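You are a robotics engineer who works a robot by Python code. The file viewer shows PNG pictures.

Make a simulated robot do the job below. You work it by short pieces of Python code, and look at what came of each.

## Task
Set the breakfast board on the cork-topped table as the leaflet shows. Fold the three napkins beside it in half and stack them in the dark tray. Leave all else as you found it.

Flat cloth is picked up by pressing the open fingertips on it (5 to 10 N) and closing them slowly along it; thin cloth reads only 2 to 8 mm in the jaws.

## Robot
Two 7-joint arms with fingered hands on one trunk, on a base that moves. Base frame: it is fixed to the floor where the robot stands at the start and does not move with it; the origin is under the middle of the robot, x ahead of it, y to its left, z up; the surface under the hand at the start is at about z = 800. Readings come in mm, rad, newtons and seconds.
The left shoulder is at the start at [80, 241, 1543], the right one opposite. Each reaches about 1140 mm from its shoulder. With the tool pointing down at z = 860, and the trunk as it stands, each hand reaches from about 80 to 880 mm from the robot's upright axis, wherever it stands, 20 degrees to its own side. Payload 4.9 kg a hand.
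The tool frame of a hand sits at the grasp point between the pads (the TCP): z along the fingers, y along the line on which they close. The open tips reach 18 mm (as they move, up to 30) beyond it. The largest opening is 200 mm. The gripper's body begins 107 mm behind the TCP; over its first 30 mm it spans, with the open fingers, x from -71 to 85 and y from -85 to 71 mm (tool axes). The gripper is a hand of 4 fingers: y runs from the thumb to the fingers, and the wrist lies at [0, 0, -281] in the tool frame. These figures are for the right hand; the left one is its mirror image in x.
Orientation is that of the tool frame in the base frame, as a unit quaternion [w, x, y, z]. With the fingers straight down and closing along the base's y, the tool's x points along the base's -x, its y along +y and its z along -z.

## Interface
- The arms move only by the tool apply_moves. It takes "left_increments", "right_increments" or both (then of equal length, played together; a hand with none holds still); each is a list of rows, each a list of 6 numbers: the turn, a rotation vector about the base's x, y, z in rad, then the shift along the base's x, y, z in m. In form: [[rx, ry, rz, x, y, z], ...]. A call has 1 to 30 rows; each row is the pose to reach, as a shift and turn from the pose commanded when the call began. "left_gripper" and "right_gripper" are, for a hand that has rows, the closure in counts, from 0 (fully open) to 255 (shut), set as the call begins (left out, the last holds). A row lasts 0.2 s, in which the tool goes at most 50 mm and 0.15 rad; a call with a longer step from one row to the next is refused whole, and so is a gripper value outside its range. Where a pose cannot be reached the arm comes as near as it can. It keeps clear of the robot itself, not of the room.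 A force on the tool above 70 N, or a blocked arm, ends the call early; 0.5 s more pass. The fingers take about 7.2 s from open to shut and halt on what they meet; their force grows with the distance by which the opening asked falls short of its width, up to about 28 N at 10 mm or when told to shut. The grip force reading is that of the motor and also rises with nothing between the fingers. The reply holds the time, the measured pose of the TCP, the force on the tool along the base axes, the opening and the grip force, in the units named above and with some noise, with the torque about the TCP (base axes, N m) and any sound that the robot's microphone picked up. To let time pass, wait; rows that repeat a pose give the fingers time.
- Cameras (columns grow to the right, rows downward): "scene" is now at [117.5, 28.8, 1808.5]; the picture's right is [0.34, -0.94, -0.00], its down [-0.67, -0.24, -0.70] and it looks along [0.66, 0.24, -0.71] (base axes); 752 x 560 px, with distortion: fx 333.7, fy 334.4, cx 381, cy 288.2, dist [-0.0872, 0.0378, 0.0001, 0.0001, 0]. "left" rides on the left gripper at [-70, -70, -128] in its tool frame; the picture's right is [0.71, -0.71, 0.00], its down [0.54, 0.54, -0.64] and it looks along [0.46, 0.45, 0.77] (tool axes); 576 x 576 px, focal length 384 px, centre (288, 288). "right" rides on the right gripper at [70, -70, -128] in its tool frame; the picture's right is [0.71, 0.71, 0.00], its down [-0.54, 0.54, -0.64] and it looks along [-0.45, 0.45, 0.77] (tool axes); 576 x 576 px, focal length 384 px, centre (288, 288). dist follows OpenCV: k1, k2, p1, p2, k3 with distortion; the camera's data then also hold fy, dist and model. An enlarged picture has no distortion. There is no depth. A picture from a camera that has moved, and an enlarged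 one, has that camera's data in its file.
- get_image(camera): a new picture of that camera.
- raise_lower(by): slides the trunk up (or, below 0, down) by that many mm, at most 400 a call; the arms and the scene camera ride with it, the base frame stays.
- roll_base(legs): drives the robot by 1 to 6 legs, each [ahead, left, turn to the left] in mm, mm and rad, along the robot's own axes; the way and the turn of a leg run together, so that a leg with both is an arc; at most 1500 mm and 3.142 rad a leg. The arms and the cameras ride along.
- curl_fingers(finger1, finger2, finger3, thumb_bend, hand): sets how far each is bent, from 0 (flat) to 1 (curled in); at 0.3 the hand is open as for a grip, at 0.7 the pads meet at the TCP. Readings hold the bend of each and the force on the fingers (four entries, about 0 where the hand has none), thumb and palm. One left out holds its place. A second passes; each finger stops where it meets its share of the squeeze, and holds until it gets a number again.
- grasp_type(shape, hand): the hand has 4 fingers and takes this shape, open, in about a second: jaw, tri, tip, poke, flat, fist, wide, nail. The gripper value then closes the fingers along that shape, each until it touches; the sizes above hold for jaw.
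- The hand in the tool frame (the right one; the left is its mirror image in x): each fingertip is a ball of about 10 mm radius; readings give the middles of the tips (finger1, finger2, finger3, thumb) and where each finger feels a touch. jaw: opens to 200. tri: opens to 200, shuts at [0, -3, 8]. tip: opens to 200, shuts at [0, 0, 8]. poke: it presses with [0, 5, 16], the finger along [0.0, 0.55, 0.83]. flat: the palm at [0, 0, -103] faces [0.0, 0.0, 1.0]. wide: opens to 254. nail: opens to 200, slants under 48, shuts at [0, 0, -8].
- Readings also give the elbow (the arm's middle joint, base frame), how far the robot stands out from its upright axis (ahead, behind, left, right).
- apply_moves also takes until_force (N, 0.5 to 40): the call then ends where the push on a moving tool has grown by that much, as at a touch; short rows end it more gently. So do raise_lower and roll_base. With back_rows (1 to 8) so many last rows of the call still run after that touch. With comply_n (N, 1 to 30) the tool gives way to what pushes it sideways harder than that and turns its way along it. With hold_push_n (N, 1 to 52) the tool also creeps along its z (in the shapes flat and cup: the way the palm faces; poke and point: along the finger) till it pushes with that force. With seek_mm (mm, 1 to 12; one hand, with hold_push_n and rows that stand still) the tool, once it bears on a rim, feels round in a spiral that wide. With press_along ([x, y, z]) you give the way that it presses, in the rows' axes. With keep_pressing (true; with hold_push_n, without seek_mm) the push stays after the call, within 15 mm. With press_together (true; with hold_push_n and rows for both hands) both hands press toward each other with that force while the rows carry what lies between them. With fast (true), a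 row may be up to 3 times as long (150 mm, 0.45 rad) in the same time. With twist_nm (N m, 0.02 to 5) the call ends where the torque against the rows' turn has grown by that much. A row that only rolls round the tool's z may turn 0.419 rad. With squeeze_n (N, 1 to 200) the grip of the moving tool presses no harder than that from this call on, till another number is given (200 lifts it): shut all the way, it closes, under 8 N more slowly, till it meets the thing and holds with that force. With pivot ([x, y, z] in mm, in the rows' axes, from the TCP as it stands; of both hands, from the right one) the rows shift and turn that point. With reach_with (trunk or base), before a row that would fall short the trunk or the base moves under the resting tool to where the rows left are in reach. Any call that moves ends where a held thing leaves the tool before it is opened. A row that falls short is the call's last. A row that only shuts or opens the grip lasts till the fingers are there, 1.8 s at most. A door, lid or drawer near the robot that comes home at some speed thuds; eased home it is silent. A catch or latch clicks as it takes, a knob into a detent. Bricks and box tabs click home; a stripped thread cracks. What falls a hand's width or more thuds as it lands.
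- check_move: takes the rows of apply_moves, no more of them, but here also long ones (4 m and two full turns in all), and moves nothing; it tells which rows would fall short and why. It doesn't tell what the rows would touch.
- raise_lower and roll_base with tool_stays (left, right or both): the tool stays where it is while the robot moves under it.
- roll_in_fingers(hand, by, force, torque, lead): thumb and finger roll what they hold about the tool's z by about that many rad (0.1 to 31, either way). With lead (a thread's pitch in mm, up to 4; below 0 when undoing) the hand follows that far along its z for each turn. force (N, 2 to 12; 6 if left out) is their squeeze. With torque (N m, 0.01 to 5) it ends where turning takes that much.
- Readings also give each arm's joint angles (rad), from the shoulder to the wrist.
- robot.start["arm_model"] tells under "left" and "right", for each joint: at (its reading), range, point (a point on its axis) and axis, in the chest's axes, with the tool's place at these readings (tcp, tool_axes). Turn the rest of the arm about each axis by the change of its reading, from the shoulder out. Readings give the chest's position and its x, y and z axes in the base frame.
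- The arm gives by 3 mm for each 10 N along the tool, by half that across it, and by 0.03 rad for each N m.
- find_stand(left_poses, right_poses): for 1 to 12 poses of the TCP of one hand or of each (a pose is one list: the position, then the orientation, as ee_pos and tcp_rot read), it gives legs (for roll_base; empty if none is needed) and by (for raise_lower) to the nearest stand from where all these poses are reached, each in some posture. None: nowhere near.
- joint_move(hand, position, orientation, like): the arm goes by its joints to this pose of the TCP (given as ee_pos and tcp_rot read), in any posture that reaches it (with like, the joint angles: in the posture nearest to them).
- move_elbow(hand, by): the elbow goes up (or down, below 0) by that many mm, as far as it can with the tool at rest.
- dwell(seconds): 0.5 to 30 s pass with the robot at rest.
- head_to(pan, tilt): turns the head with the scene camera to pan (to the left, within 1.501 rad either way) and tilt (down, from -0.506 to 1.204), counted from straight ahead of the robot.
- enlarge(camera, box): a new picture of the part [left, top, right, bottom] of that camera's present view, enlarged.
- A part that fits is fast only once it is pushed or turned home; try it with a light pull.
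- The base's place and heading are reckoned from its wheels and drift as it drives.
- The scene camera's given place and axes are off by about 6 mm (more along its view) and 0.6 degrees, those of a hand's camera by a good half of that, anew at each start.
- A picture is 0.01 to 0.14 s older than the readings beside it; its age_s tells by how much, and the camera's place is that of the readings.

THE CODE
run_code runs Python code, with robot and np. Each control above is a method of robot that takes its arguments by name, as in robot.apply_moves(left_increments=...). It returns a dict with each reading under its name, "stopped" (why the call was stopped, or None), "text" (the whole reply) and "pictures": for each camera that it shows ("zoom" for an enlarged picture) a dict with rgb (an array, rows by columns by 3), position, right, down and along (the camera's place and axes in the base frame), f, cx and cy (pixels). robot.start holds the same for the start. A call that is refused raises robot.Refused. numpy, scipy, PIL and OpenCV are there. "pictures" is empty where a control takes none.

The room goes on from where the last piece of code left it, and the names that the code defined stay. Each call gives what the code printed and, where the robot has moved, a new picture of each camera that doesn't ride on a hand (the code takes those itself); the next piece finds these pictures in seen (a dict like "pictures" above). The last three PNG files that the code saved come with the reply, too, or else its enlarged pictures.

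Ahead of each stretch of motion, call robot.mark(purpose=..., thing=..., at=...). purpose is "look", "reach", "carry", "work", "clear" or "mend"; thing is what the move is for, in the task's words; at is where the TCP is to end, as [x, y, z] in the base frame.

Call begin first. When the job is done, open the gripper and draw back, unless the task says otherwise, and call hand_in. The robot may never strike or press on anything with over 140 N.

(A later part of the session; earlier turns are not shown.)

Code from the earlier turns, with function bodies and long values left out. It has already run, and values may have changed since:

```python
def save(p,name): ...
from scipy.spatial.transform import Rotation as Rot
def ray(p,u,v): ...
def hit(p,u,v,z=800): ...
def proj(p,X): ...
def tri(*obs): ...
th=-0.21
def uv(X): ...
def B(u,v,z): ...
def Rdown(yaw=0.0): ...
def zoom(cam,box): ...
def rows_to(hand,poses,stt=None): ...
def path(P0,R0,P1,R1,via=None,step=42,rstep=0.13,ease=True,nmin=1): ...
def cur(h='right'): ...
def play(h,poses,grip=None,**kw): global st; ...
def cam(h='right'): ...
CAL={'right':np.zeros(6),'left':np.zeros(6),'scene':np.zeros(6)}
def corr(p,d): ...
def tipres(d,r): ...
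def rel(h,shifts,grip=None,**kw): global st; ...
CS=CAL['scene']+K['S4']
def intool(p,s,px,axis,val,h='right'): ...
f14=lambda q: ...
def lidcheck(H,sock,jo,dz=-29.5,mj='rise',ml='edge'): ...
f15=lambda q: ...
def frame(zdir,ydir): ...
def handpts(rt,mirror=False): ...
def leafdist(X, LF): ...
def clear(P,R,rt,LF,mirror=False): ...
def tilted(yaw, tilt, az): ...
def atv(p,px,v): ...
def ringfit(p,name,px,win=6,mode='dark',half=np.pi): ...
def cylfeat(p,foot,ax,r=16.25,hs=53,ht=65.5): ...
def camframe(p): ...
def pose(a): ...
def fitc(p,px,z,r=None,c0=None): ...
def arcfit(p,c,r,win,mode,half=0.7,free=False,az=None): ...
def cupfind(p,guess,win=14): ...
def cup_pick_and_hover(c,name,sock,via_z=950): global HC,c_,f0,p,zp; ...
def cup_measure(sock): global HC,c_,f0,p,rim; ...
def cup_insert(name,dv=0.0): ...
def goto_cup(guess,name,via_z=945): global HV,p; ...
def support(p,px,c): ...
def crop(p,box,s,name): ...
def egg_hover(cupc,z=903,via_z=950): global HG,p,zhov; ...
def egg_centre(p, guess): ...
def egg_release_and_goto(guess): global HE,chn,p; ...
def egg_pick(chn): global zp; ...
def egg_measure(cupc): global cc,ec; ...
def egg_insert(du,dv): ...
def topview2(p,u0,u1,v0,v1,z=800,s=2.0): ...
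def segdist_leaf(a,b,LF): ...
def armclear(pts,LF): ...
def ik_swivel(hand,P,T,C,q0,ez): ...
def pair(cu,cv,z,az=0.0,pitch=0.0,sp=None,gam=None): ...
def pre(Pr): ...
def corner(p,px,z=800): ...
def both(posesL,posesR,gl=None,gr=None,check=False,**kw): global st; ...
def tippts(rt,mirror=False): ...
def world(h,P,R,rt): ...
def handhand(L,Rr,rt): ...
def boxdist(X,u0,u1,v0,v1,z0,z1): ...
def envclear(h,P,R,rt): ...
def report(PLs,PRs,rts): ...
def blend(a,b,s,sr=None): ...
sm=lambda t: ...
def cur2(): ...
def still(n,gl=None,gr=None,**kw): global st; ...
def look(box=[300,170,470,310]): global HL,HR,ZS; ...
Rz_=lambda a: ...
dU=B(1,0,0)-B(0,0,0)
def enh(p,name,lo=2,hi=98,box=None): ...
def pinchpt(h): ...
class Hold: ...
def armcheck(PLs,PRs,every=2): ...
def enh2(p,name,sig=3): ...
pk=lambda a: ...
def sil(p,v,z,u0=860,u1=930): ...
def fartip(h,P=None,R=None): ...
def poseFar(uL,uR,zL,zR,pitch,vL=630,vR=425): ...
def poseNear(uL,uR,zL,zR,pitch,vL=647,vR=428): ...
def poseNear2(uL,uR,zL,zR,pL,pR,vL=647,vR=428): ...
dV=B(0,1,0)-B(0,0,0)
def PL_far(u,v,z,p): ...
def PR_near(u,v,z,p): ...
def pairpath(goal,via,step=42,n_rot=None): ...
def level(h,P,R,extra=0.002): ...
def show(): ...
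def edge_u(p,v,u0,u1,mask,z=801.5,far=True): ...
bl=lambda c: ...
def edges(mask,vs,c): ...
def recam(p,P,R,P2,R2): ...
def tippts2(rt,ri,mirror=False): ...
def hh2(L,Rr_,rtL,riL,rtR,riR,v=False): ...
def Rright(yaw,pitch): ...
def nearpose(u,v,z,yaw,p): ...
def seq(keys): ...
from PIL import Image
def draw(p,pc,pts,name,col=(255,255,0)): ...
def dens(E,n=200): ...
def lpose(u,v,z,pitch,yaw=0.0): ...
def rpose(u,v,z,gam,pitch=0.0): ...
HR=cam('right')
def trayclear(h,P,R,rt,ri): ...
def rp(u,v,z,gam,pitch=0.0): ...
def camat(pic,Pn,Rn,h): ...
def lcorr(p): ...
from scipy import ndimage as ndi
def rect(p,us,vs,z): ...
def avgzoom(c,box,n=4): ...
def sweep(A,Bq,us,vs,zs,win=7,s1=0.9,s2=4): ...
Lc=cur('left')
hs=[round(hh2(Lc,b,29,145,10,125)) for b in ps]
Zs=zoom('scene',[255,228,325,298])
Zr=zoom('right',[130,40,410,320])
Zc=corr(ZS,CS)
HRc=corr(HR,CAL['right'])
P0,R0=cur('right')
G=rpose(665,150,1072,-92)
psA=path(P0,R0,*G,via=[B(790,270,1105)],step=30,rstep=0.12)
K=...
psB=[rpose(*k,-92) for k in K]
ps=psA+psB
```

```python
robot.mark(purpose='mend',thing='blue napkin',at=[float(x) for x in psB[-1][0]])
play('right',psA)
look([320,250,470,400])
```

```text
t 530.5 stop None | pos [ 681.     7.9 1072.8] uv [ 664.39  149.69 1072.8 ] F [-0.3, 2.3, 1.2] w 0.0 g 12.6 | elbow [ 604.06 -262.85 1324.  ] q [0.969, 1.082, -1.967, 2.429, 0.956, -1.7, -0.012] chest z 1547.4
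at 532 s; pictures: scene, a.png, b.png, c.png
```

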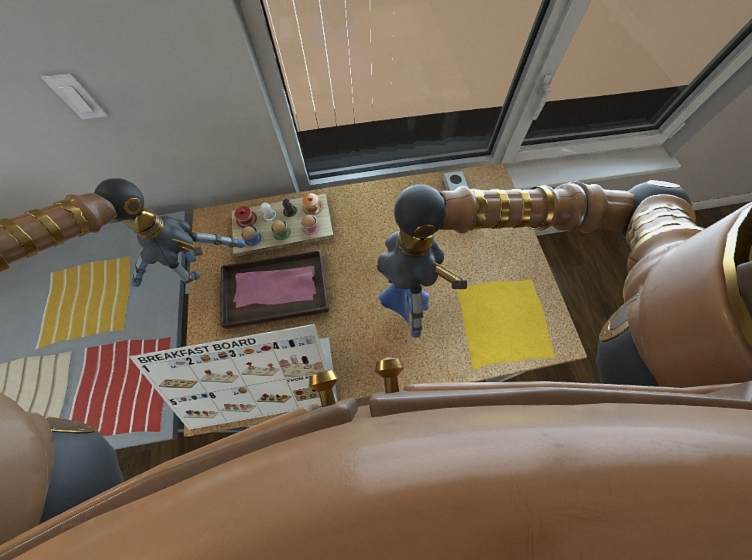

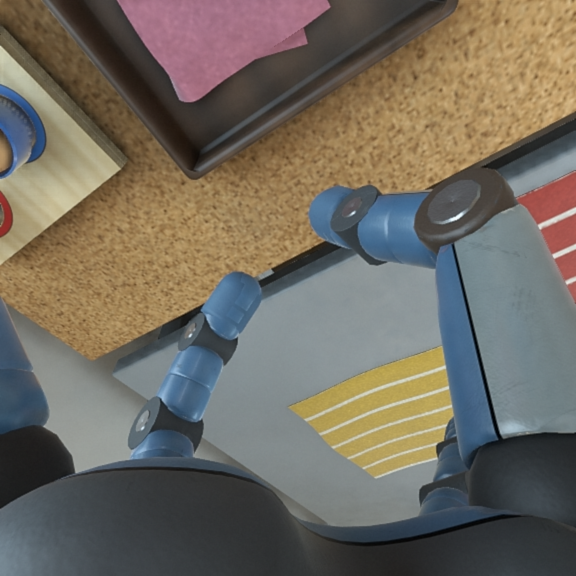

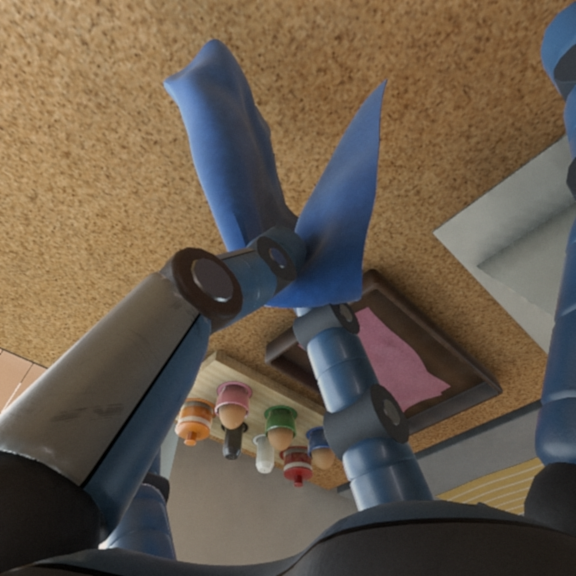

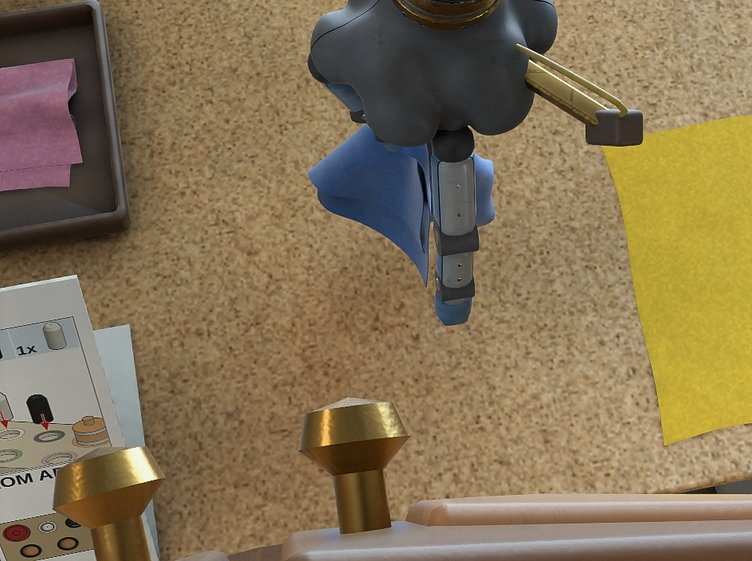

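```python
play('right',psB)
look([320,200,490,370])
```

```text
t 537.7 stop None | pos [914.5 -41.8 841.9] uv [903.12 149.75 841.9 ] F [0.0, 1.8, -1.3] w 0.0 g 11.6 | elbow [ 660.34 -152.7  1279.  ] q [0.66, 0.956, -1.878, 1.445, 0.963, -1.25, -0.548] chest z 1547.0
at 539 s; pictures: scene, a.png, b.png, c.png
```

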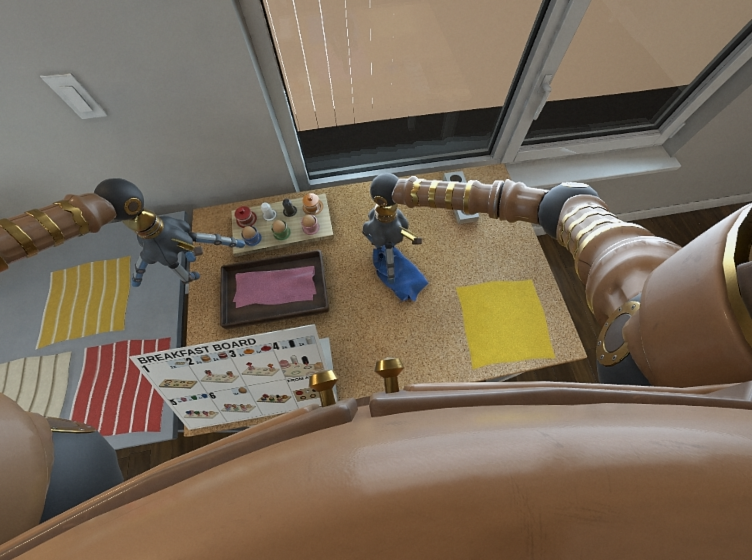

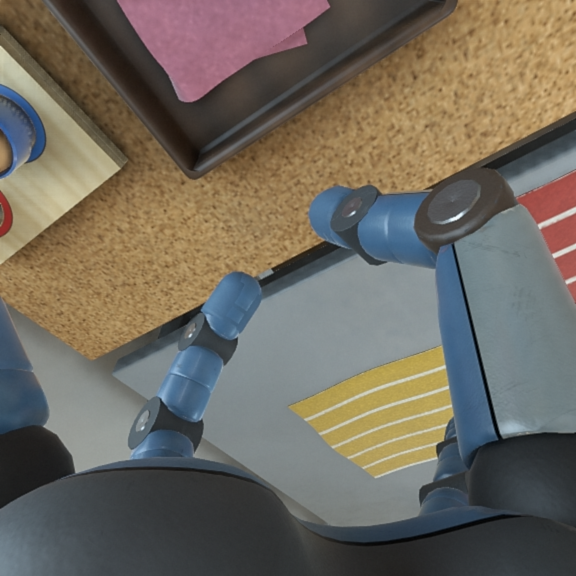

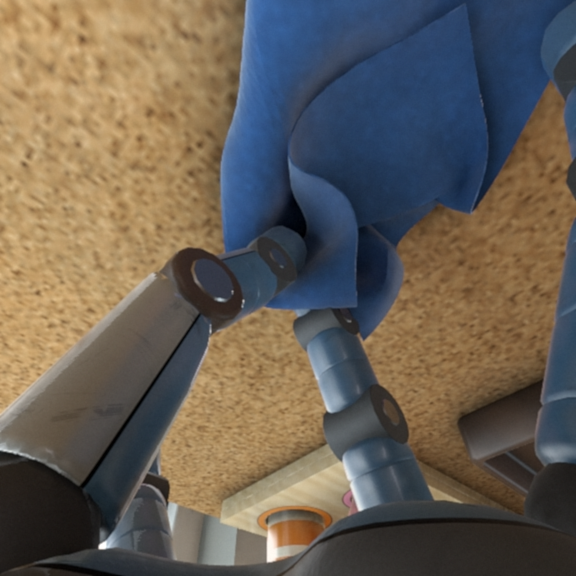

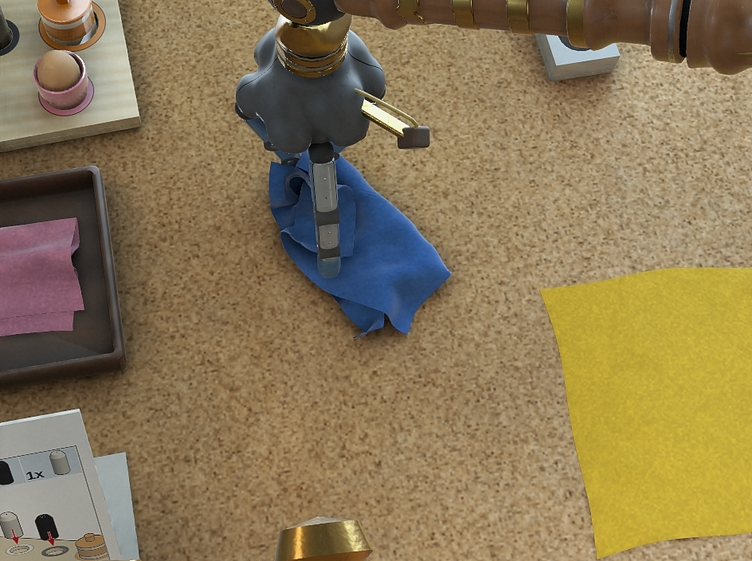

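```python
Zs=zoom('scene',[362,238,442,312]); save(Zs,'a.png')
Zr=zoom('right',[200,0,576,376]); save(Zr,'b.png')
```

```text
at 543 s; pictures: a.png, b.png
```

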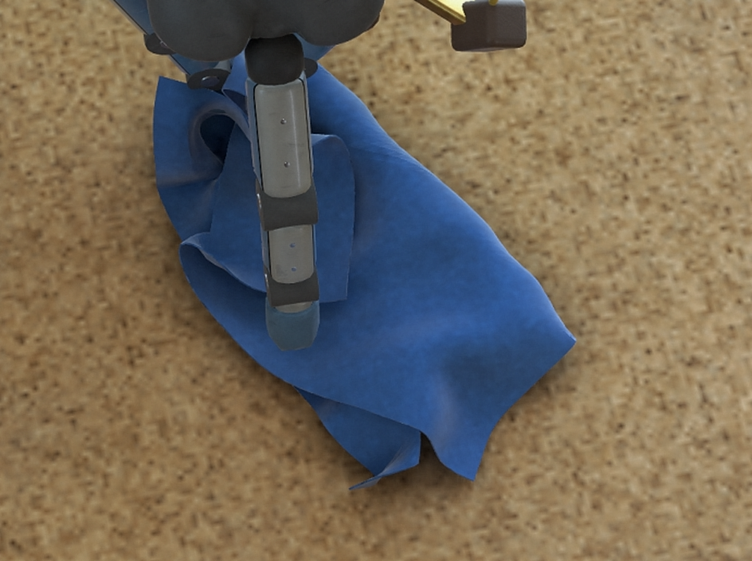

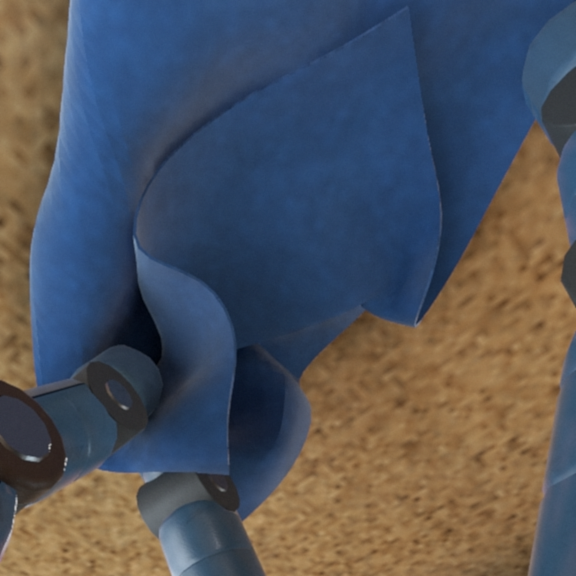

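```python
Zc=corr(Zs,CS)
for n,a in [('C1',(160,76)),('C2',(346,299)),('C3',(473,480)),('C4',(348,488)),('fold end',(576,342)),('k',(420,465)),('e',(300,392)),('e2',(158,185)),('e3',(180,240))]: print(n,uv(hit(Zc,*a,803)).round(),uv(hit(Zc,*a,820)).round())
G=rpose(745,105,935,-64)
ps=[rpose(903,150,842,-92)]*2+[rpose(903,150,846,-92)]+path(*rpose(903,150,846,-92),*G,via=[B(898,148,945)],step=36)
print(robot.check_move(right_increments=[[float(x) for x in r] for r in rows_to('right',ps)])['text'][:60])
robot.mark(purpose='mend',thing='blue napkin',at=[float(x) for x in G[0]])
play('right',ps,grip=205)
look([355,228,455,322])
```

```text
C1 [933. 184. 803.] [923. 185. 820.]
C2 [809. 126. 803.] [802. 128. 820.]
C3 [718.  92. 803.] [712.  95. 820.]
C4 [725. 144. 803.] [718. 146. 820.]
fold end [770.  34. 803.] [763.  38. 820.]
k [729. 112. 803.] [722. 115. 820.]
e [771. 154. 803.] [764. 156. 820.]
e2 [879. 195. 803.] [871. 196. 820.]
e3 [851. 190. 803.] [843. 192. 820.]
every row is in reach
right fingertips at the last pose, as 
t 549.1 stop None | pos [750.8 -52.6 935.2] uv [745.27 105.07 935.2 ] F [1.0, 0.0, -0.8] w 40.0 g 0.0 | elbow [ 606.92 -271.45 1339.  ] q [0.969, 1.136, -2.142, 2.061, 0.901, -1.326, -0.717] chest z 1547.9
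at 549 s; pictures: scene, a.png, b.png, c.png
```

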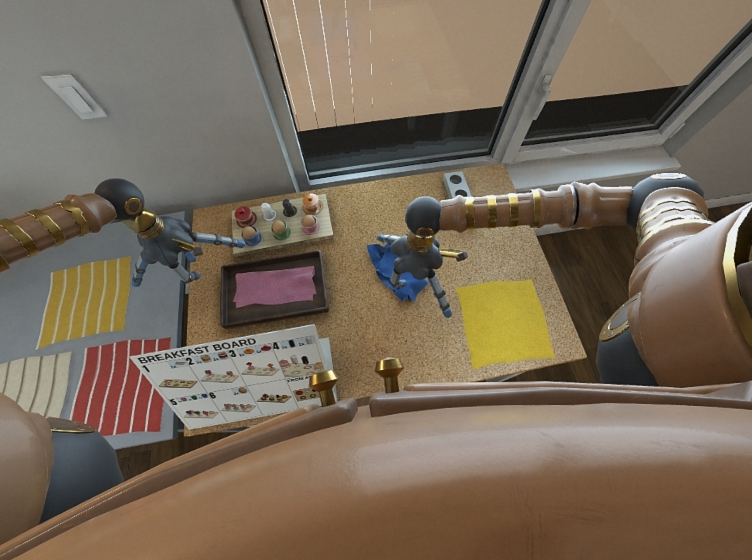

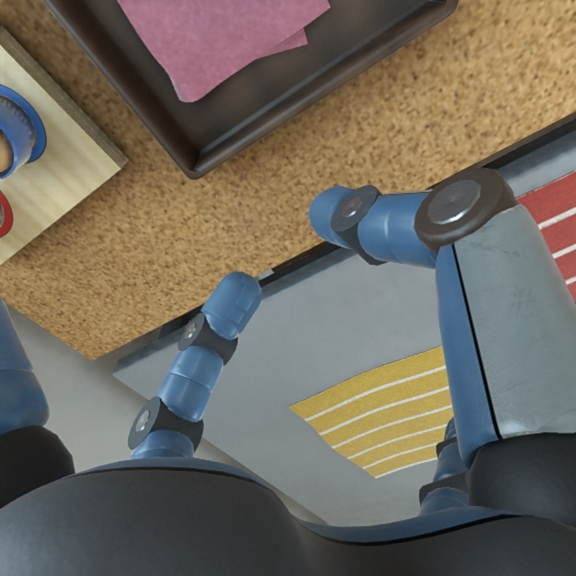

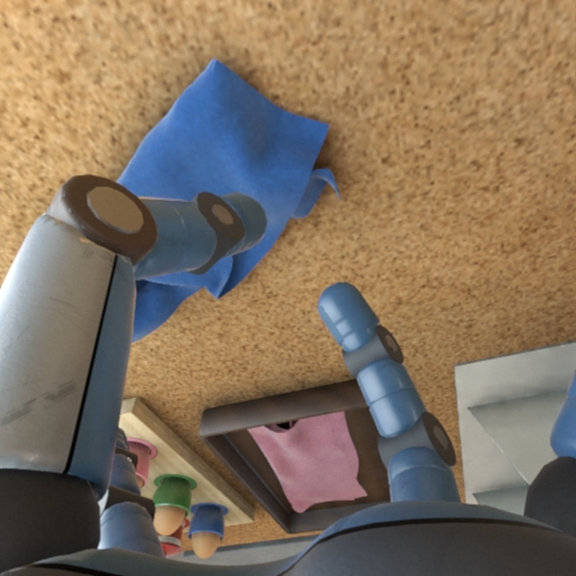

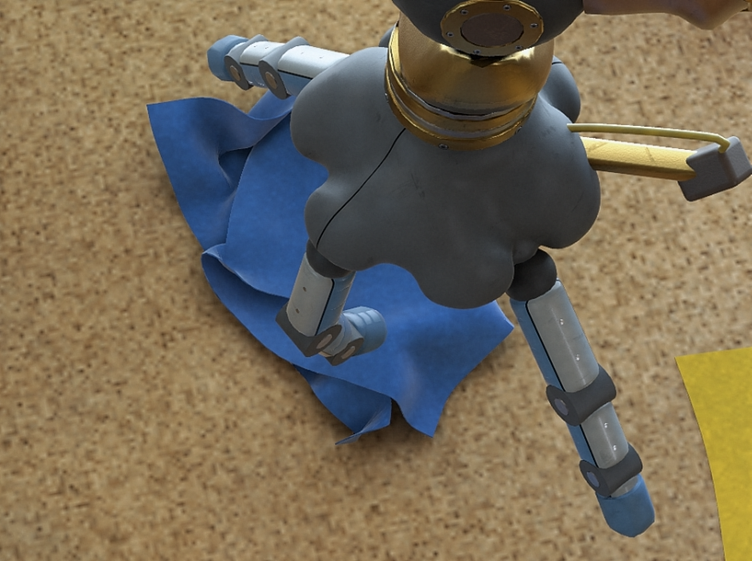

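```python
Za=zoom('scene',[385,275,425,310]); save(Za,'a.png')
Zr=zoom('right',[260,100,380,240]); save(Zr,'b.png')
Zb=zoom('scene',[360,235,400,272]); save(Zb,'c.png')
```

```text
at 549 s; pictures: a.png, b.png, c.png
```

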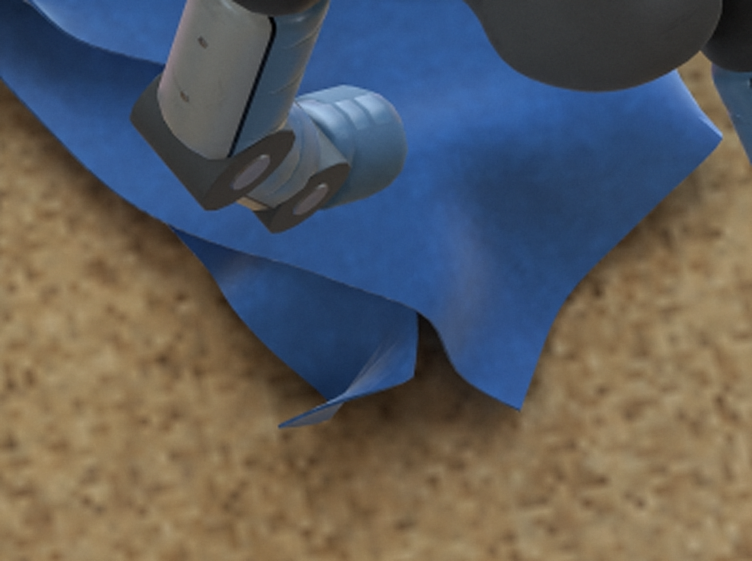

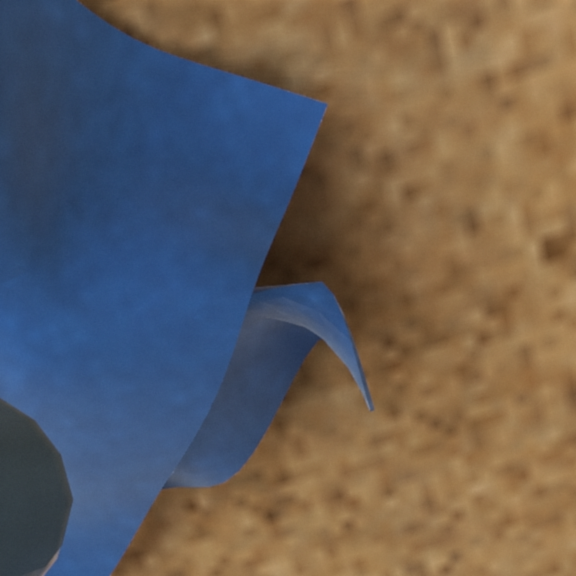

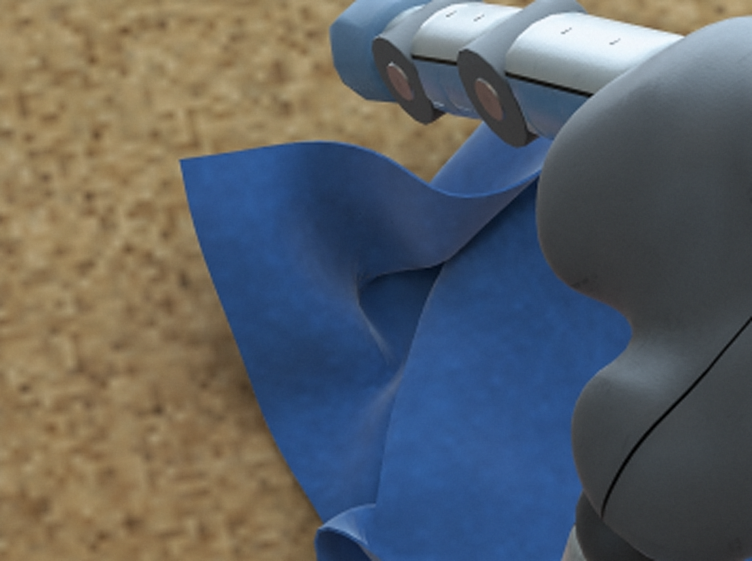

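```python
Zac=corr(Za,CS); Zrc=corr(Zr,CAL['right']); Zbc=corr(Zb,CS)
for n,a,b in [('C4',(280,427),(372,410)),('kink',(415,378),(322,282)),('base',(328,398),(320,338)),('C3',(521,409),(327,104)),('edge',(225,300),(232,478))]:
    X,e=tri((Zac,*a),(Zrc,*b)); print(n,uv(X).round(),e)
for a in [(417,312),(300,268),(175,230)]: print('top edge',uv(hit(Zac,*a,815)).round(),uv(hit(Zac,*a,830)).round())
for a in [(181,160),(260,148),(330,142),(390,160),(440,192),(500,190),(360,285),(225,310),(265,430),(320,520),(440,265),(405,365)]: print(a,uv(hit(Zbc,*a,802)).round(),uv(hit(Zbc,*a,820)).round())
```

```text
C4 [722. 144. 809.] [0.5, 0.5]
kink [724. 115. 818.] [0.4, 0.4]
base [728. 131. 803.] [1.2, 1.2]
C3 [716.  93. 808.] [0.5, 0.5]
edge [750. 149. 810.] [2.4, 2.4]
top edge [740. 111. 815.] [734. 113. 830.]
top edge [755. 133. 815.] [749. 135. 830.]
top edge [769. 157. 815.] [763. 159. 830.]
(181, 160) [948. 204. 802.] [938. 205. 820.]
(260, 148) [948. 186. 802.] [937. 187. 820.]
(330, 142) [946. 170. 802.] [936. 171. 820.]
(390, 160) [939. 157. 802.] [928. 159. 820.]
(440, 192) [928. 147. 802.] [918. 150. 820.]
(500, 190) [926. 134. 802.] [916. 136. 820.]
(360, 285) [908. 170. 802.] [898. 172. 820.]
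(225, 310) [908. 201. 802.] [898. 203. 820.]
(265, 430) [876. 198. 802.] [867. 199. 820.]
(320, 520) [851. 190. 802.] [843. 192. 820.]
(440, 265) [910. 151. 802.] [900. 153. 820.]
(405, 365) [886. 164. 802.] [876. 166. 820.]
at 549 s; pictures: none, as the robot has not moved
```

```python
def lp(u,v,z,gam,pitch=0.0):
    return (B(u,v,z),Rot.from_rotvec(dV*pitch).as_matrix()@Rdown(th+np.radians(gam)-np.pi/2))
S0=rpose(749,82,822,-40); S1=rpose(772,28,822,-40)
P0,R0=cur('right'); psR=path(P0,R0,*S0,via=[B(749,84,870)],step=28)
print(robot.check_move(right_increments=[[float(x) for x in r] for r in rows_to('right',psR+[S1])])['text'][:60])
print(envclear('right',*S1,15))
Lc=cur('left'); GL=lp(915,200,935,-72)
psL=path(*Lc,*GL,via=[B(870,450,1010)],step=42)
print(len(psL),robot.check_move(left_increments=[[float(x) for x in r] for r in rows_to('left',psL+[lp(918,178,822,-75)])])['text'][:300])
print([{k:round(x) for k,x in envclear('left',*p,30).items()} for p in psL[::3]],envclear('left',*lp(918,178,822,-75),30))
armcheck(psL+[lp(918,178,822,-75)],[S1]*(len(psL)+1))
print(hh2(lp(918,178,822,-75),rpose(772,28,900,-45),30,145,22,145))
```

```text
every row is in reach
right fingertips at the last pose, as 
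{'leaf': np.float64(325.3956644525529), 'tray': np.float64(209.95564463398614), 'board': np.float64(206.2654848055384), 'holder': np.float64(179.1729298563654)}
15 every row is in reach
left fingertips at the last pose, as now bent (base frame): [[789.0, -24.0, 835.0], [936.0, -46.0, 814.0], [1080.0, -9.0, 836.0], [933.0, 12.0, 814.0]]
[{'leaf': 173, 'tray': 134, 'board': 142, 'holder': 687}, {'leaf': 166, 'tray': 149, 'board': 136, 'holder': 594}, {'leaf': 155, 'tray': 151, 'board': 127, 'holder': 510}, {'leaf': 159, 'tray': 126, 'board': 89, 'holder': 437}, {'leaf': 202, 'tray': 129, 'board': 66, 'holder': 334}] {'leaf': np.float64(264.30565475522013), 'tray': np.float64(106.47787130184749), 'board': np.float64(84.8251628285819), 'holder': np.float64(231.11503350106477)}
left [(0, 0.0, 250, 1451), (2, 0.0, 259, 1452), (4, 0.0, 270, 1451), (6, 0.0, 277, 1446), (8, 0.0, 278, 1435), (10, 0.0, 277, 1421), (12, 0.0, 275, 1406), (14, 0.0, 274, 1398), (15, 0.0, 206, 1330)] [-0.01  1.1  -1.96  0.98  1.34 -1.01 -0.16]
right [(0, 0.0, 325, 1344), (2, 0.0, 325, 1344), (4, 0.0, 325, 1344), (6, 0.0, 325, 1344), (8, 0.0, 325, 1344), (10, 0.0, 325, 1344), (12, 0.0, 325, 1344), (14, 0.0, 325, 1344), (15, 0.0, 325, 1344)] [ 0.94  1.16 -2.31  1.76  0.93 -1.01 -1.27]
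12.398771656176919
at 549 s; pictures: scene
```

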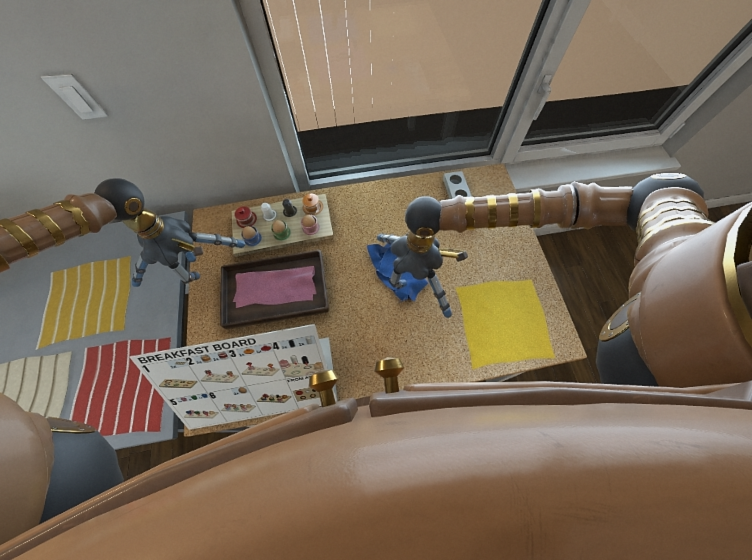

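```python
GL=lp(905,275,965,-66)
psL=path(*Lc,*GL,via=[B(875,470,1005)],step=44)
n=len(psL); Pr=cur('right')
psR2=[Pr]*(n-len(psR))+psR
print(n,len(psR),[round(hh2(a,b,29,145,25,145)) for a,b in zip(psL,psR2)])
robot.mark(purpose='mend',thing='blue napkin',at=[float(x) for x in S1[0]])
both(psL,psR2,gl=205,gr=238)
ps=[rpose(749,82,820,-40),rpose(749,82,819.6,-40)]+[blend(rpose(749,82,819.6,-40),rpose(772,28,819.6,-40),f) for f in (0.1,0.27,0.46,0.65,0.83,1.0)]
play('right',ps)
look([355,228,455,322])
```

```text
13 7 [358, 329, 291, 257, 225, 196, 169, 146, 126, 109, 89, 72, 64]
t 552.8 stop None | pos [942.5  81.  965.3] uv [904.91 275.69 965.3 ] F [0.3, -1.6, 0.6] w 39.2 g 0.1 | elbow [ 767.77  628.87 1424.  ] q [0.347, 1.328, -1.993, 1.566, 1.3, -1.159, 0.173] chest z 1547.7
t 552.8 stop None | pos [749.9 -75.9 821.8] uv [749.25  82.09 821.8 ] F [1.3, -1.3, 0.3] w 12.9 g 0.1 | elbow [ 622.1  -246.74 1325.  ] q [0.888, 1.112, -2.311, 1.824, 0.845, -1.075, -1.129] chest z 1547.7
t 554.9 stop None | pos [ 761.1 -133.   820.5] uv [772.1   28.58 820.5 ] F [-0.3, 2.6, 1.6] w 12.2 g 0.0 | elbow [ 613.   -271.17 1346.  ] q [0.944, 1.166, -2.323, 1.777, 0.909, -1.005, -1.241] chest z 1547.7
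at 555 s; pictures: scene, a.png, b.png, c.png
```

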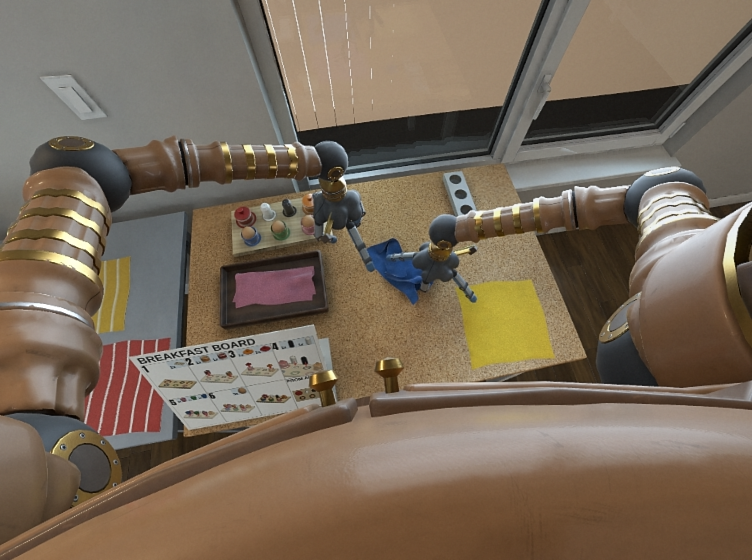

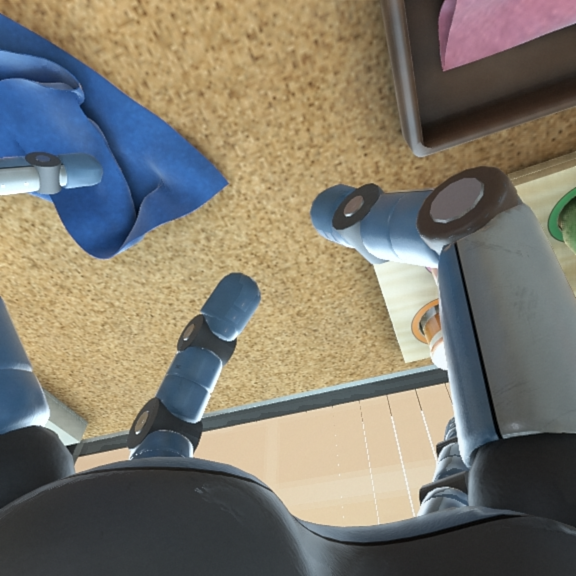

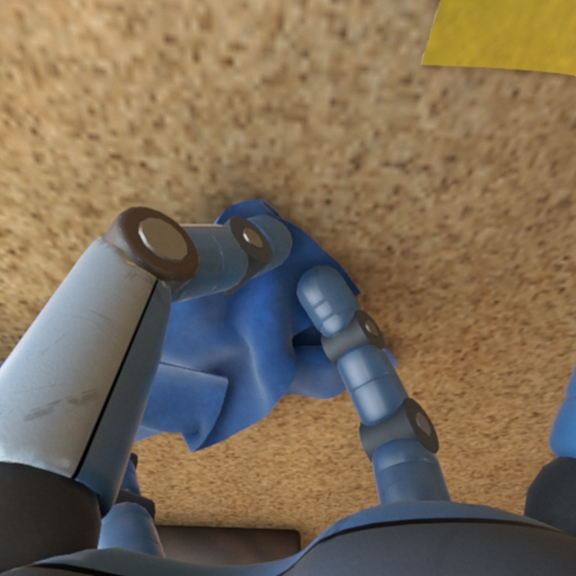

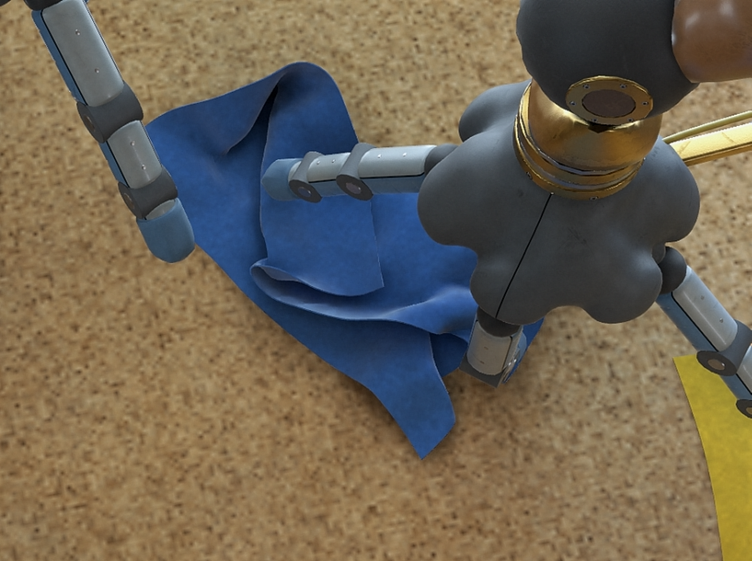

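```python
P0,R0=cur('right'); G=rpose(735,70,905,-45)
ps=path(P0,R0,*G,via=[B(772,30,880)],step=30)
play('right',ps,grip=212)
Za=zoom('scene',[390,272,430,312]); save(Za,'a.png')
HR=cam('right'); Zr=zoom('right',[190,110,420,340]); save(Zr,'b.png')
HL=cam('left'); Zl=zoom('left',[40,70,260,290]); save(Zl,'c.png')
ZS=zoom('scene',[355,228,455,322])
```

```text
t 556.7 stop None | pos [733.1 -84.7 903.9] uv [734.65  69.98 903.9 ] F [0.1, 0.6, 0.4] w 34.0 g 0.0 | elbow [ 613.54 -283.33 1368.  ] q [0.963, 1.218, -2.265, 2.037, 0.885, -1.182, -1.016] chest z 1547.7
at 557 s; pictures: scene, a.png, b.png, c.png
```

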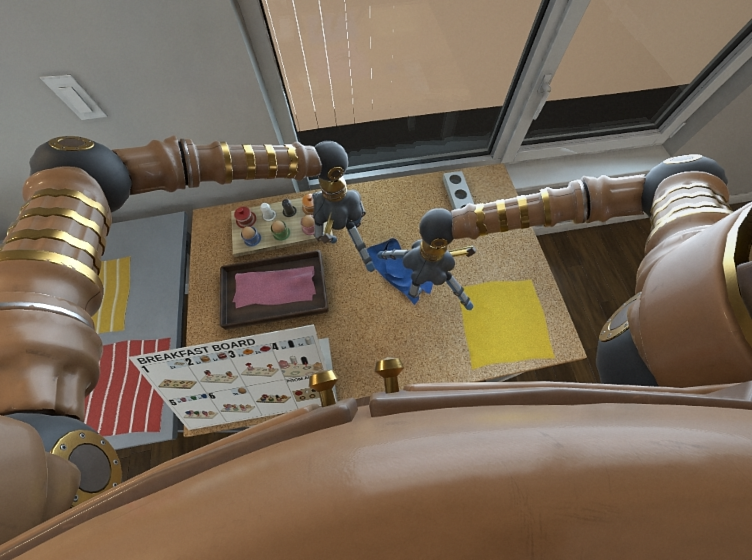

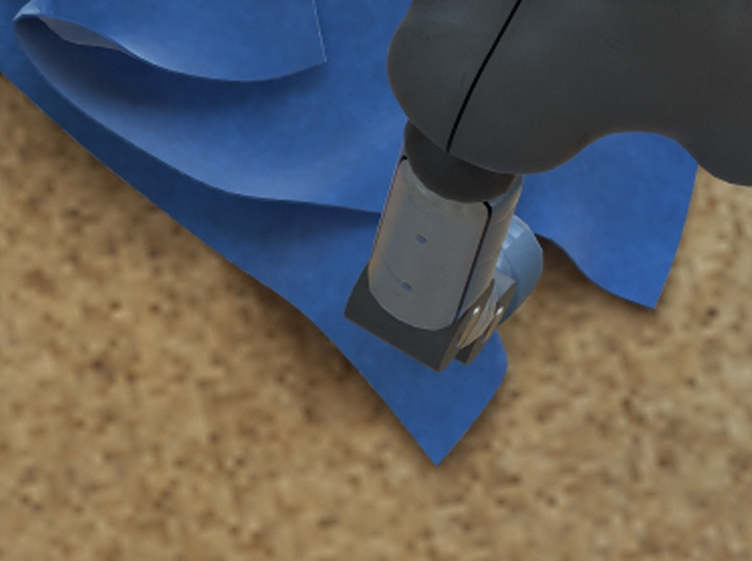

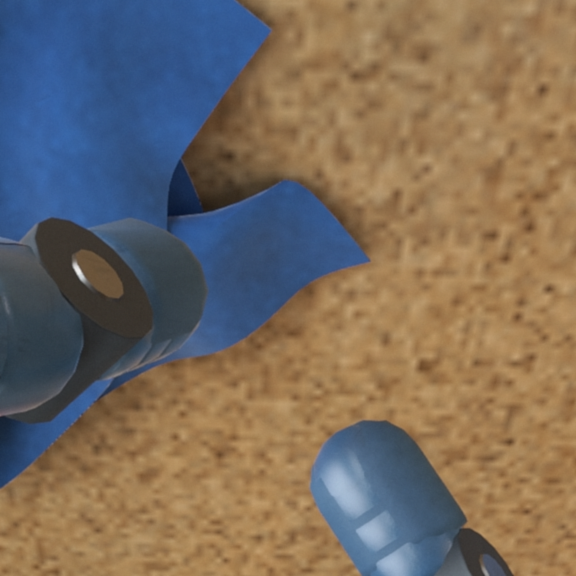

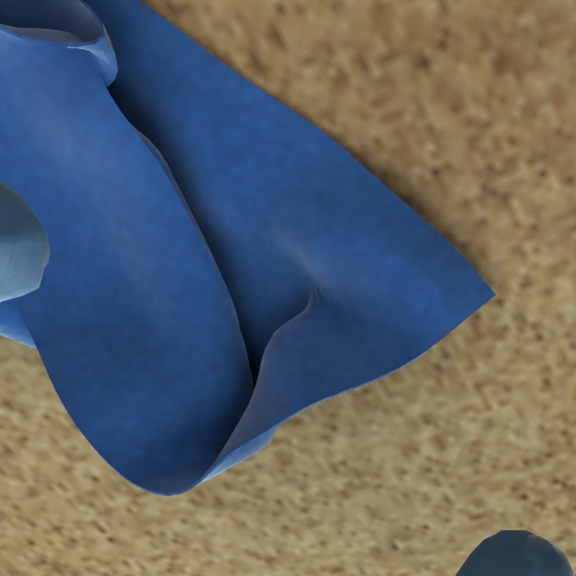

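```python
Zac=corr(Za,CS); Zrc=corr(Zr,CAL['right']); Zlc=lcorr(Zl); Zc=corr(ZS,CS)
save(ZS,'a.png')
for n,a,b in [('C4',(437,465),(370,261)),('kink',(508,368),(290,181)),('hump',(310,315),(225,350)),('C3',(655,308),(271,31))]:
    X,e=tri((Zac,*a),(Zrc,*b)); print(n,uv(X).round(),e)
for b in [(250,198),(200,212),(168,216),(182,160),(300,290),(110,385),(0,487)]: print('R',b,uv(hit(Zrc,*b,803)).round(),uv(hit(Zrc,*b,815)).round())
for b in [(495,294),(410,362),(350,388),(300,412),(250,440),(195,485),(315,290),(265,350),(400,200),(300,115),(150,5)]: print('L',b,uv(hit(Zlc,*b,802)).round(),uv(hit(Zlc,*b,815)).round(),uv(hit(Zlc,*b,830)).round())
for a in [(205,100),(240,88),(280,70),(305,61),(230,152)]: print('S',a,uv(hit(Zc,*a,802)).round(),uv(hit(Zc,*a,815)).round(),uv(hit(Zc,*a,830)).round())
```

```text
C4 [705.  95. 803.] [0.5, 0.5]
kink [726.  74. 802.] [0.2, 0.2]
hump [743. 116. 813.] [0.3, 0.3]
C3 [732.  38. 805.] [0.4, 0.4]
R (250, 198) [736.  78. 803.] [736.  72. 815.]
R (200, 212) [749.  82. 803.] [748.  76. 815.]
R (168, 216) [757.  83. 803.] [756.  77. 815.]
R (182, 160) [753.  68. 803.] [752.  63. 815.]
R (300, 290) [723. 104. 803.] [724.  97. 815.]
R (110, 385) [776. 135. 803.] [774. 126. 815.]
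R (0, 487) [813. 174. 803.] [809. 163. 815.]
L (495, 294) [924. 224. 802.] [919. 228. 815.] [914. 233. 830.]
L (410, 362) [935. 188. 802.] [930. 194. 815.] [924. 200. 830.]
L (350, 388) [936. 165. 802.] [931. 171. 815.] [925. 179. 830.]
L (300, 412) [938. 144. 802.] [933. 152. 815.] [927. 161. 830.]
L (250, 440) [942. 122. 802.] [936. 131. 815.] [930. 141. 830.]
L (195, 485) [950.  93. 802.] [944. 103. 815.] [937. 114. 830.]
L (315, 290) [903. 173. 802.] [899. 179. 815.] [895. 187. 830.]
L (265, 350) [915. 147. 802.] [910. 154. 815.] [905. 163. 830.]
L (400, 200) [888. 211. 802.] [885. 216. 815.] [881. 221. 830.]
L (300, 115) [858. 197. 802.] [856. 203. 815.] [854. 209. 830.]
L (150, 5) [822. 177. 802.] [821. 183. 815.] [821. 190. 830.]
S (205, 100) [945. 170. 802.] [937. 171. 815.] [929. 172. 830.]
S (240, 88) [949. 149. 802.] [941. 150. 815.] [932. 152. 830.]
S (280, 70) [956. 124. 802.] [948. 126. 815.] [939. 128. 830.]
S (305, 61) [959. 108. 802.] [951. 110. 815.] [942. 113. 830.]
S (230, 152) [909. 162. 802.] [902. 164. 815.] [894. 165. 830.]
at 557 s; pictures: a.png
```

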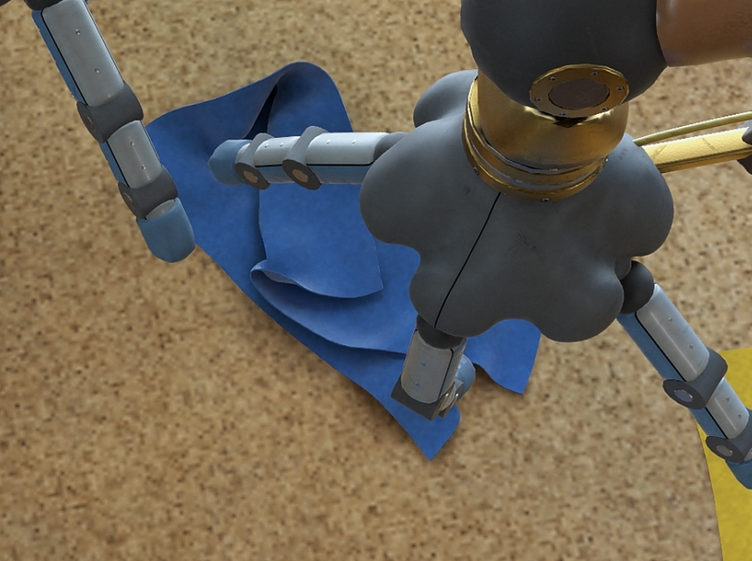

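```python
print(CAL['left'],CAL['right'])
for nm,pp in [('raw',HL),('CAL',corr(HL,CAL['left']))]:
    print(nm,uv(hit(pp,443,70,812)).round(1),uv(hit(pp,229,182.3,802)).round(1))
ZA=corr(avgzoom('scene',[360,235,410,285]),CS); ZBraw=avgzoom('left',[40,70,330,360])
# shift that brings the bare table to its known height
def shifted(p,du,dv):
    q=dict(p); q['position']=np.array(p['position'])+dU*du+dV*dv; return q
us=np.arange(945,985,1.0); vs=np.arange(150,215,1.0)
def bp(p,z):
    a=rect(p,us,vs,z); a=np.nan_to_num(a,nan=np.nanmean(a)); return ndi.gaussian_filter(a,0.8)-ndi.gaussian_filter(a,4)
a=bp(ZA,800.5); best=[]
for du in np.arange(-12,13,1.0):
    for dv in np.arange(-12,13,1.0):
        b=bp(shifted(ZBraw,du,dv),800.5); best.append(((a*b).sum()/np.sqrt((a*a).sum()*(b*b).sum()),du,dv))
best.sort(reverse=True); print(best[:3])
Zc=corr(ZS,CS)
for a_ in [(320,335),(360,346),(400,350),(475,367)]: print('top edge',uv(hit(Zc,*a_,810)).round(),uv(hit(Zc,*a_,825)).round())
```

```text
[0. 0. 0. 0. 0. 0.] [-2.17 -1.83  6.82  0.01 -0.    0.  ]
raw [896.7 387.2 812. ] [920.2 219.8 802. ]
CAL [896.7 387.2 812. ] [920.2 219.8 802. ]
[(np.float32(0.64288765), np.float64(6.0), np.float64(0.0)), (np.float32(0.605227), np.float64(5.0), np.float64(0.0)), (np.float32(0.5922488), np.float64(6.0), np.float64(1.0))]
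top edge [785. 138. 810.] [779. 140. 825.]
top edge [775. 118. 810.] [768. 120. 825.]
top edge [768.  98. 810.] [762. 100. 825.]
top edge [751.  61. 810.] [745.  64. 825.]
at 557 s; pictures: 922_zoom.png, 923_zoom.png, 924_zoom.png
```

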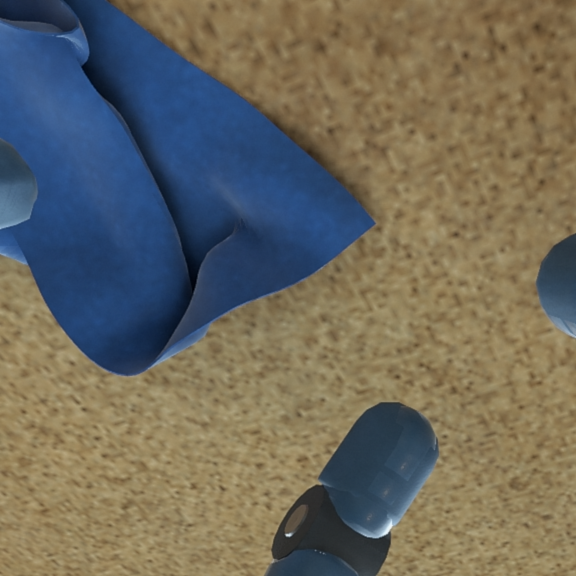

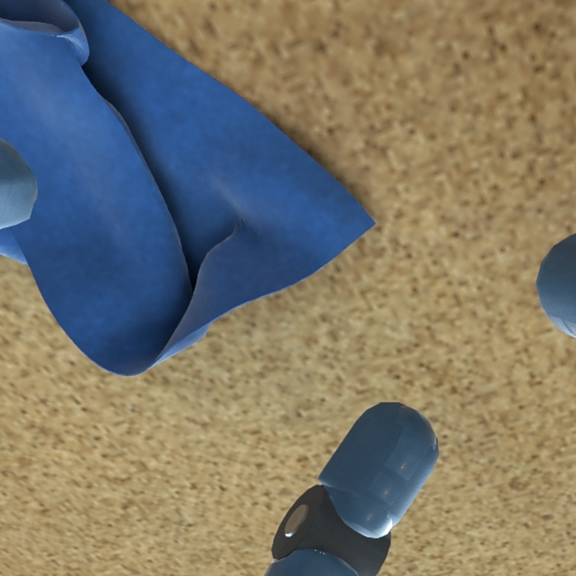

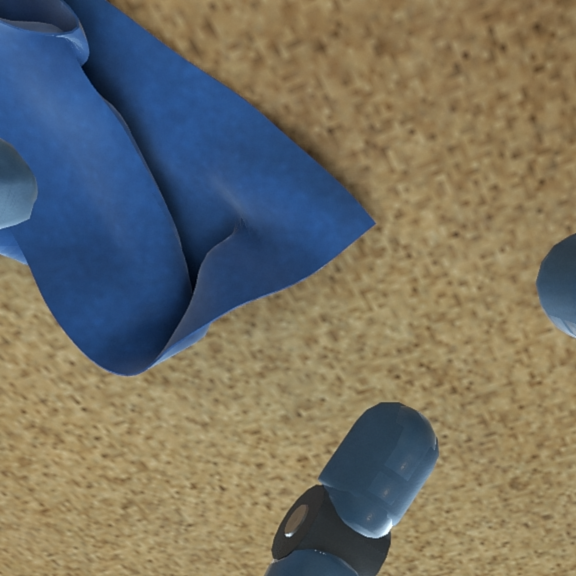

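```python
ZB=shifted(ZBraw,6,0)
us=np.arange(860,960,1.0); vs=np.arange(130,235,1.0); zs=np.arange(796,850,1.0)
with np.errstate(all='ignore'): C=np.nan_to_num(sweep(ZA,ZB,us,vs,zs,win=4))
Zm=zs[C.argmax(0)]; Q=C.max(0)
print('   ','      '.join('%3d'%v for v in vs[15:95:8]))
for i in range(15,85,6): print(int(us[i]),' '.join('%d(%.1f)'%(Zm[i,j],Q[i,j]) for j in range(15,95,8)))
Zl6=shifted(Zl,6,0); ZSc=corr(ZS,CS)
for a,b in [((230,152),(315,290)),((280,70),(200,480))]:
    X,e=tri((ZSc,*a),(Zl6,*b)); print(uv(X).round(),e)
save(Zl,'a.png')
```

```text
145      153      161      169      177      185      193      201      209      217
875 809(0.6) 811(0.7) 810(0.9) 814(0.7) 848(0.5) 849(0.7) 808(0.4) 841(0.6) 848(0.3) 806(0.3)
881 804(0.6) 849(0.6) 807(0.6) 806(0.4) 806(0.5) 809(0.7) 807(0.6) 835(0.4) 836(0.3) 849(0.2)
887 804(0.6) 834(0.6) 838(0.6) 838(0.4) 820(0.5) 828(0.6) 840(0.4) 829(0.4) 847(0.4) 849(0.4)
893 824(0.7) 832(0.6) 837(0.4) 836(0.5) 818(0.6) 813(0.7) 815(0.5) 818(0.2) 842(0.3) 849(0.5)
899 820(0.8) 849(0.4) 839(0.3) 840(0.5) 828(0.6) 811(0.7) 802(0.5) 802(0.1) 833(0.2) 849(0.4)
905 819(0.5) 849(0.6) 804(0.3) 841(0.3) 820(0.5) 800(0.6) 817(0.4) 849(0.2) 827(0.3) 797(0.3)
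911 817(0.4) 819(0.4) 803(0.4) 840(0.3) 814(0.7) 821(0.7) 827(0.5) 838(0.4) 818(0.3) 796(0.2)
917 818(0.7) 818(0.7) 837(0.5) 837(0.8) 837(0.8) 821(0.8) 826(0.8) 829(0.5) 822(0.1) 796(0.2)
923 821(0.6) 826(0.6) 840(0.8) 837(0.9) 833(0.9) 828(0.9) 826(0.9) 824(0.7) 821(0.2) 797(0.2)
929 846(0.7) 849(0.6) 840(0.7) 832(0.6) 829(0.6) 827(0.8) 826(0.8) 821(0.5) 819(0.3) 804(0.4)
935 843(0.5) 835(0.5) 849(0.3) 827(0.3) 842(0.3) 822(0.6) 822(0.6) 819(0.2) 821(0.2) 796(0.3)
941 842(0.3) 824(0.3) 832(0.1) 837(0.3) 838(0.4) 818(0.4) 820(0.6) 820(0.3) 840(0.1) 842(0.3)
[910. 163. 795.] [3.1, 3.1]
[927. 131. 853.] [1.1, 1.1]
at 557 s; pictures: a.png
```

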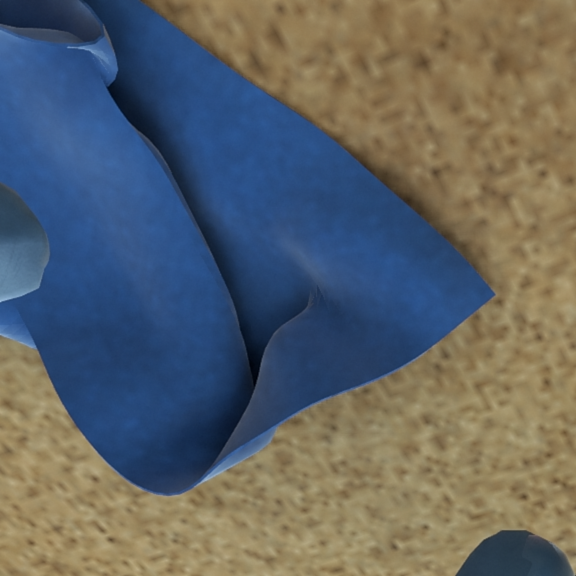

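```python
ZB1=ZB
P0,R0=cur('left'); G=lp(918,212,900,-58)
ps=path(P0,R0,*G,step=26)
print([round(hh2(p,cur('right'),30,145,27,145)) for p in ps],envclear('left',*G,30))
robot.mark(purpose='mend',thing='blue napkin',at=[float(x) for x in G[0]])
play('left',ps)
HL=cam('left'); save(HL,'b.png'); ZB2raw=avgzoom('left',[100,0,400,300],2); Image.fromarray(ZB2raw['rgb'].astype(np.uint8)).save('a.png')
ZS=zoom('scene',[355,228,415,288]); save(ZS,'c.png')
```

```text
[49, 33, 11, -11, -24, -23] {'leaf': np.float64(229.79633495233028), 'tray': np.float64(118.23751905330255), 'board': np.float64(43.195470979844295), 'holder': np.float64(292.2919884136876)}
t 558.3 stop None | pos [940.8  18.1 901.7] uv [916.36 213.82 901.7 ] F [-1.0, 8.5, 8.3] w 39.2 g 0.0 | elbow [ 762.39  558.19 1373.  ] q [0.19, 1.206, -1.953, 1.306, 1.312, -1.108, 0.19] chest z 1547.4
at 558 s; pictures: scene, b.png, a.png, c.png
```

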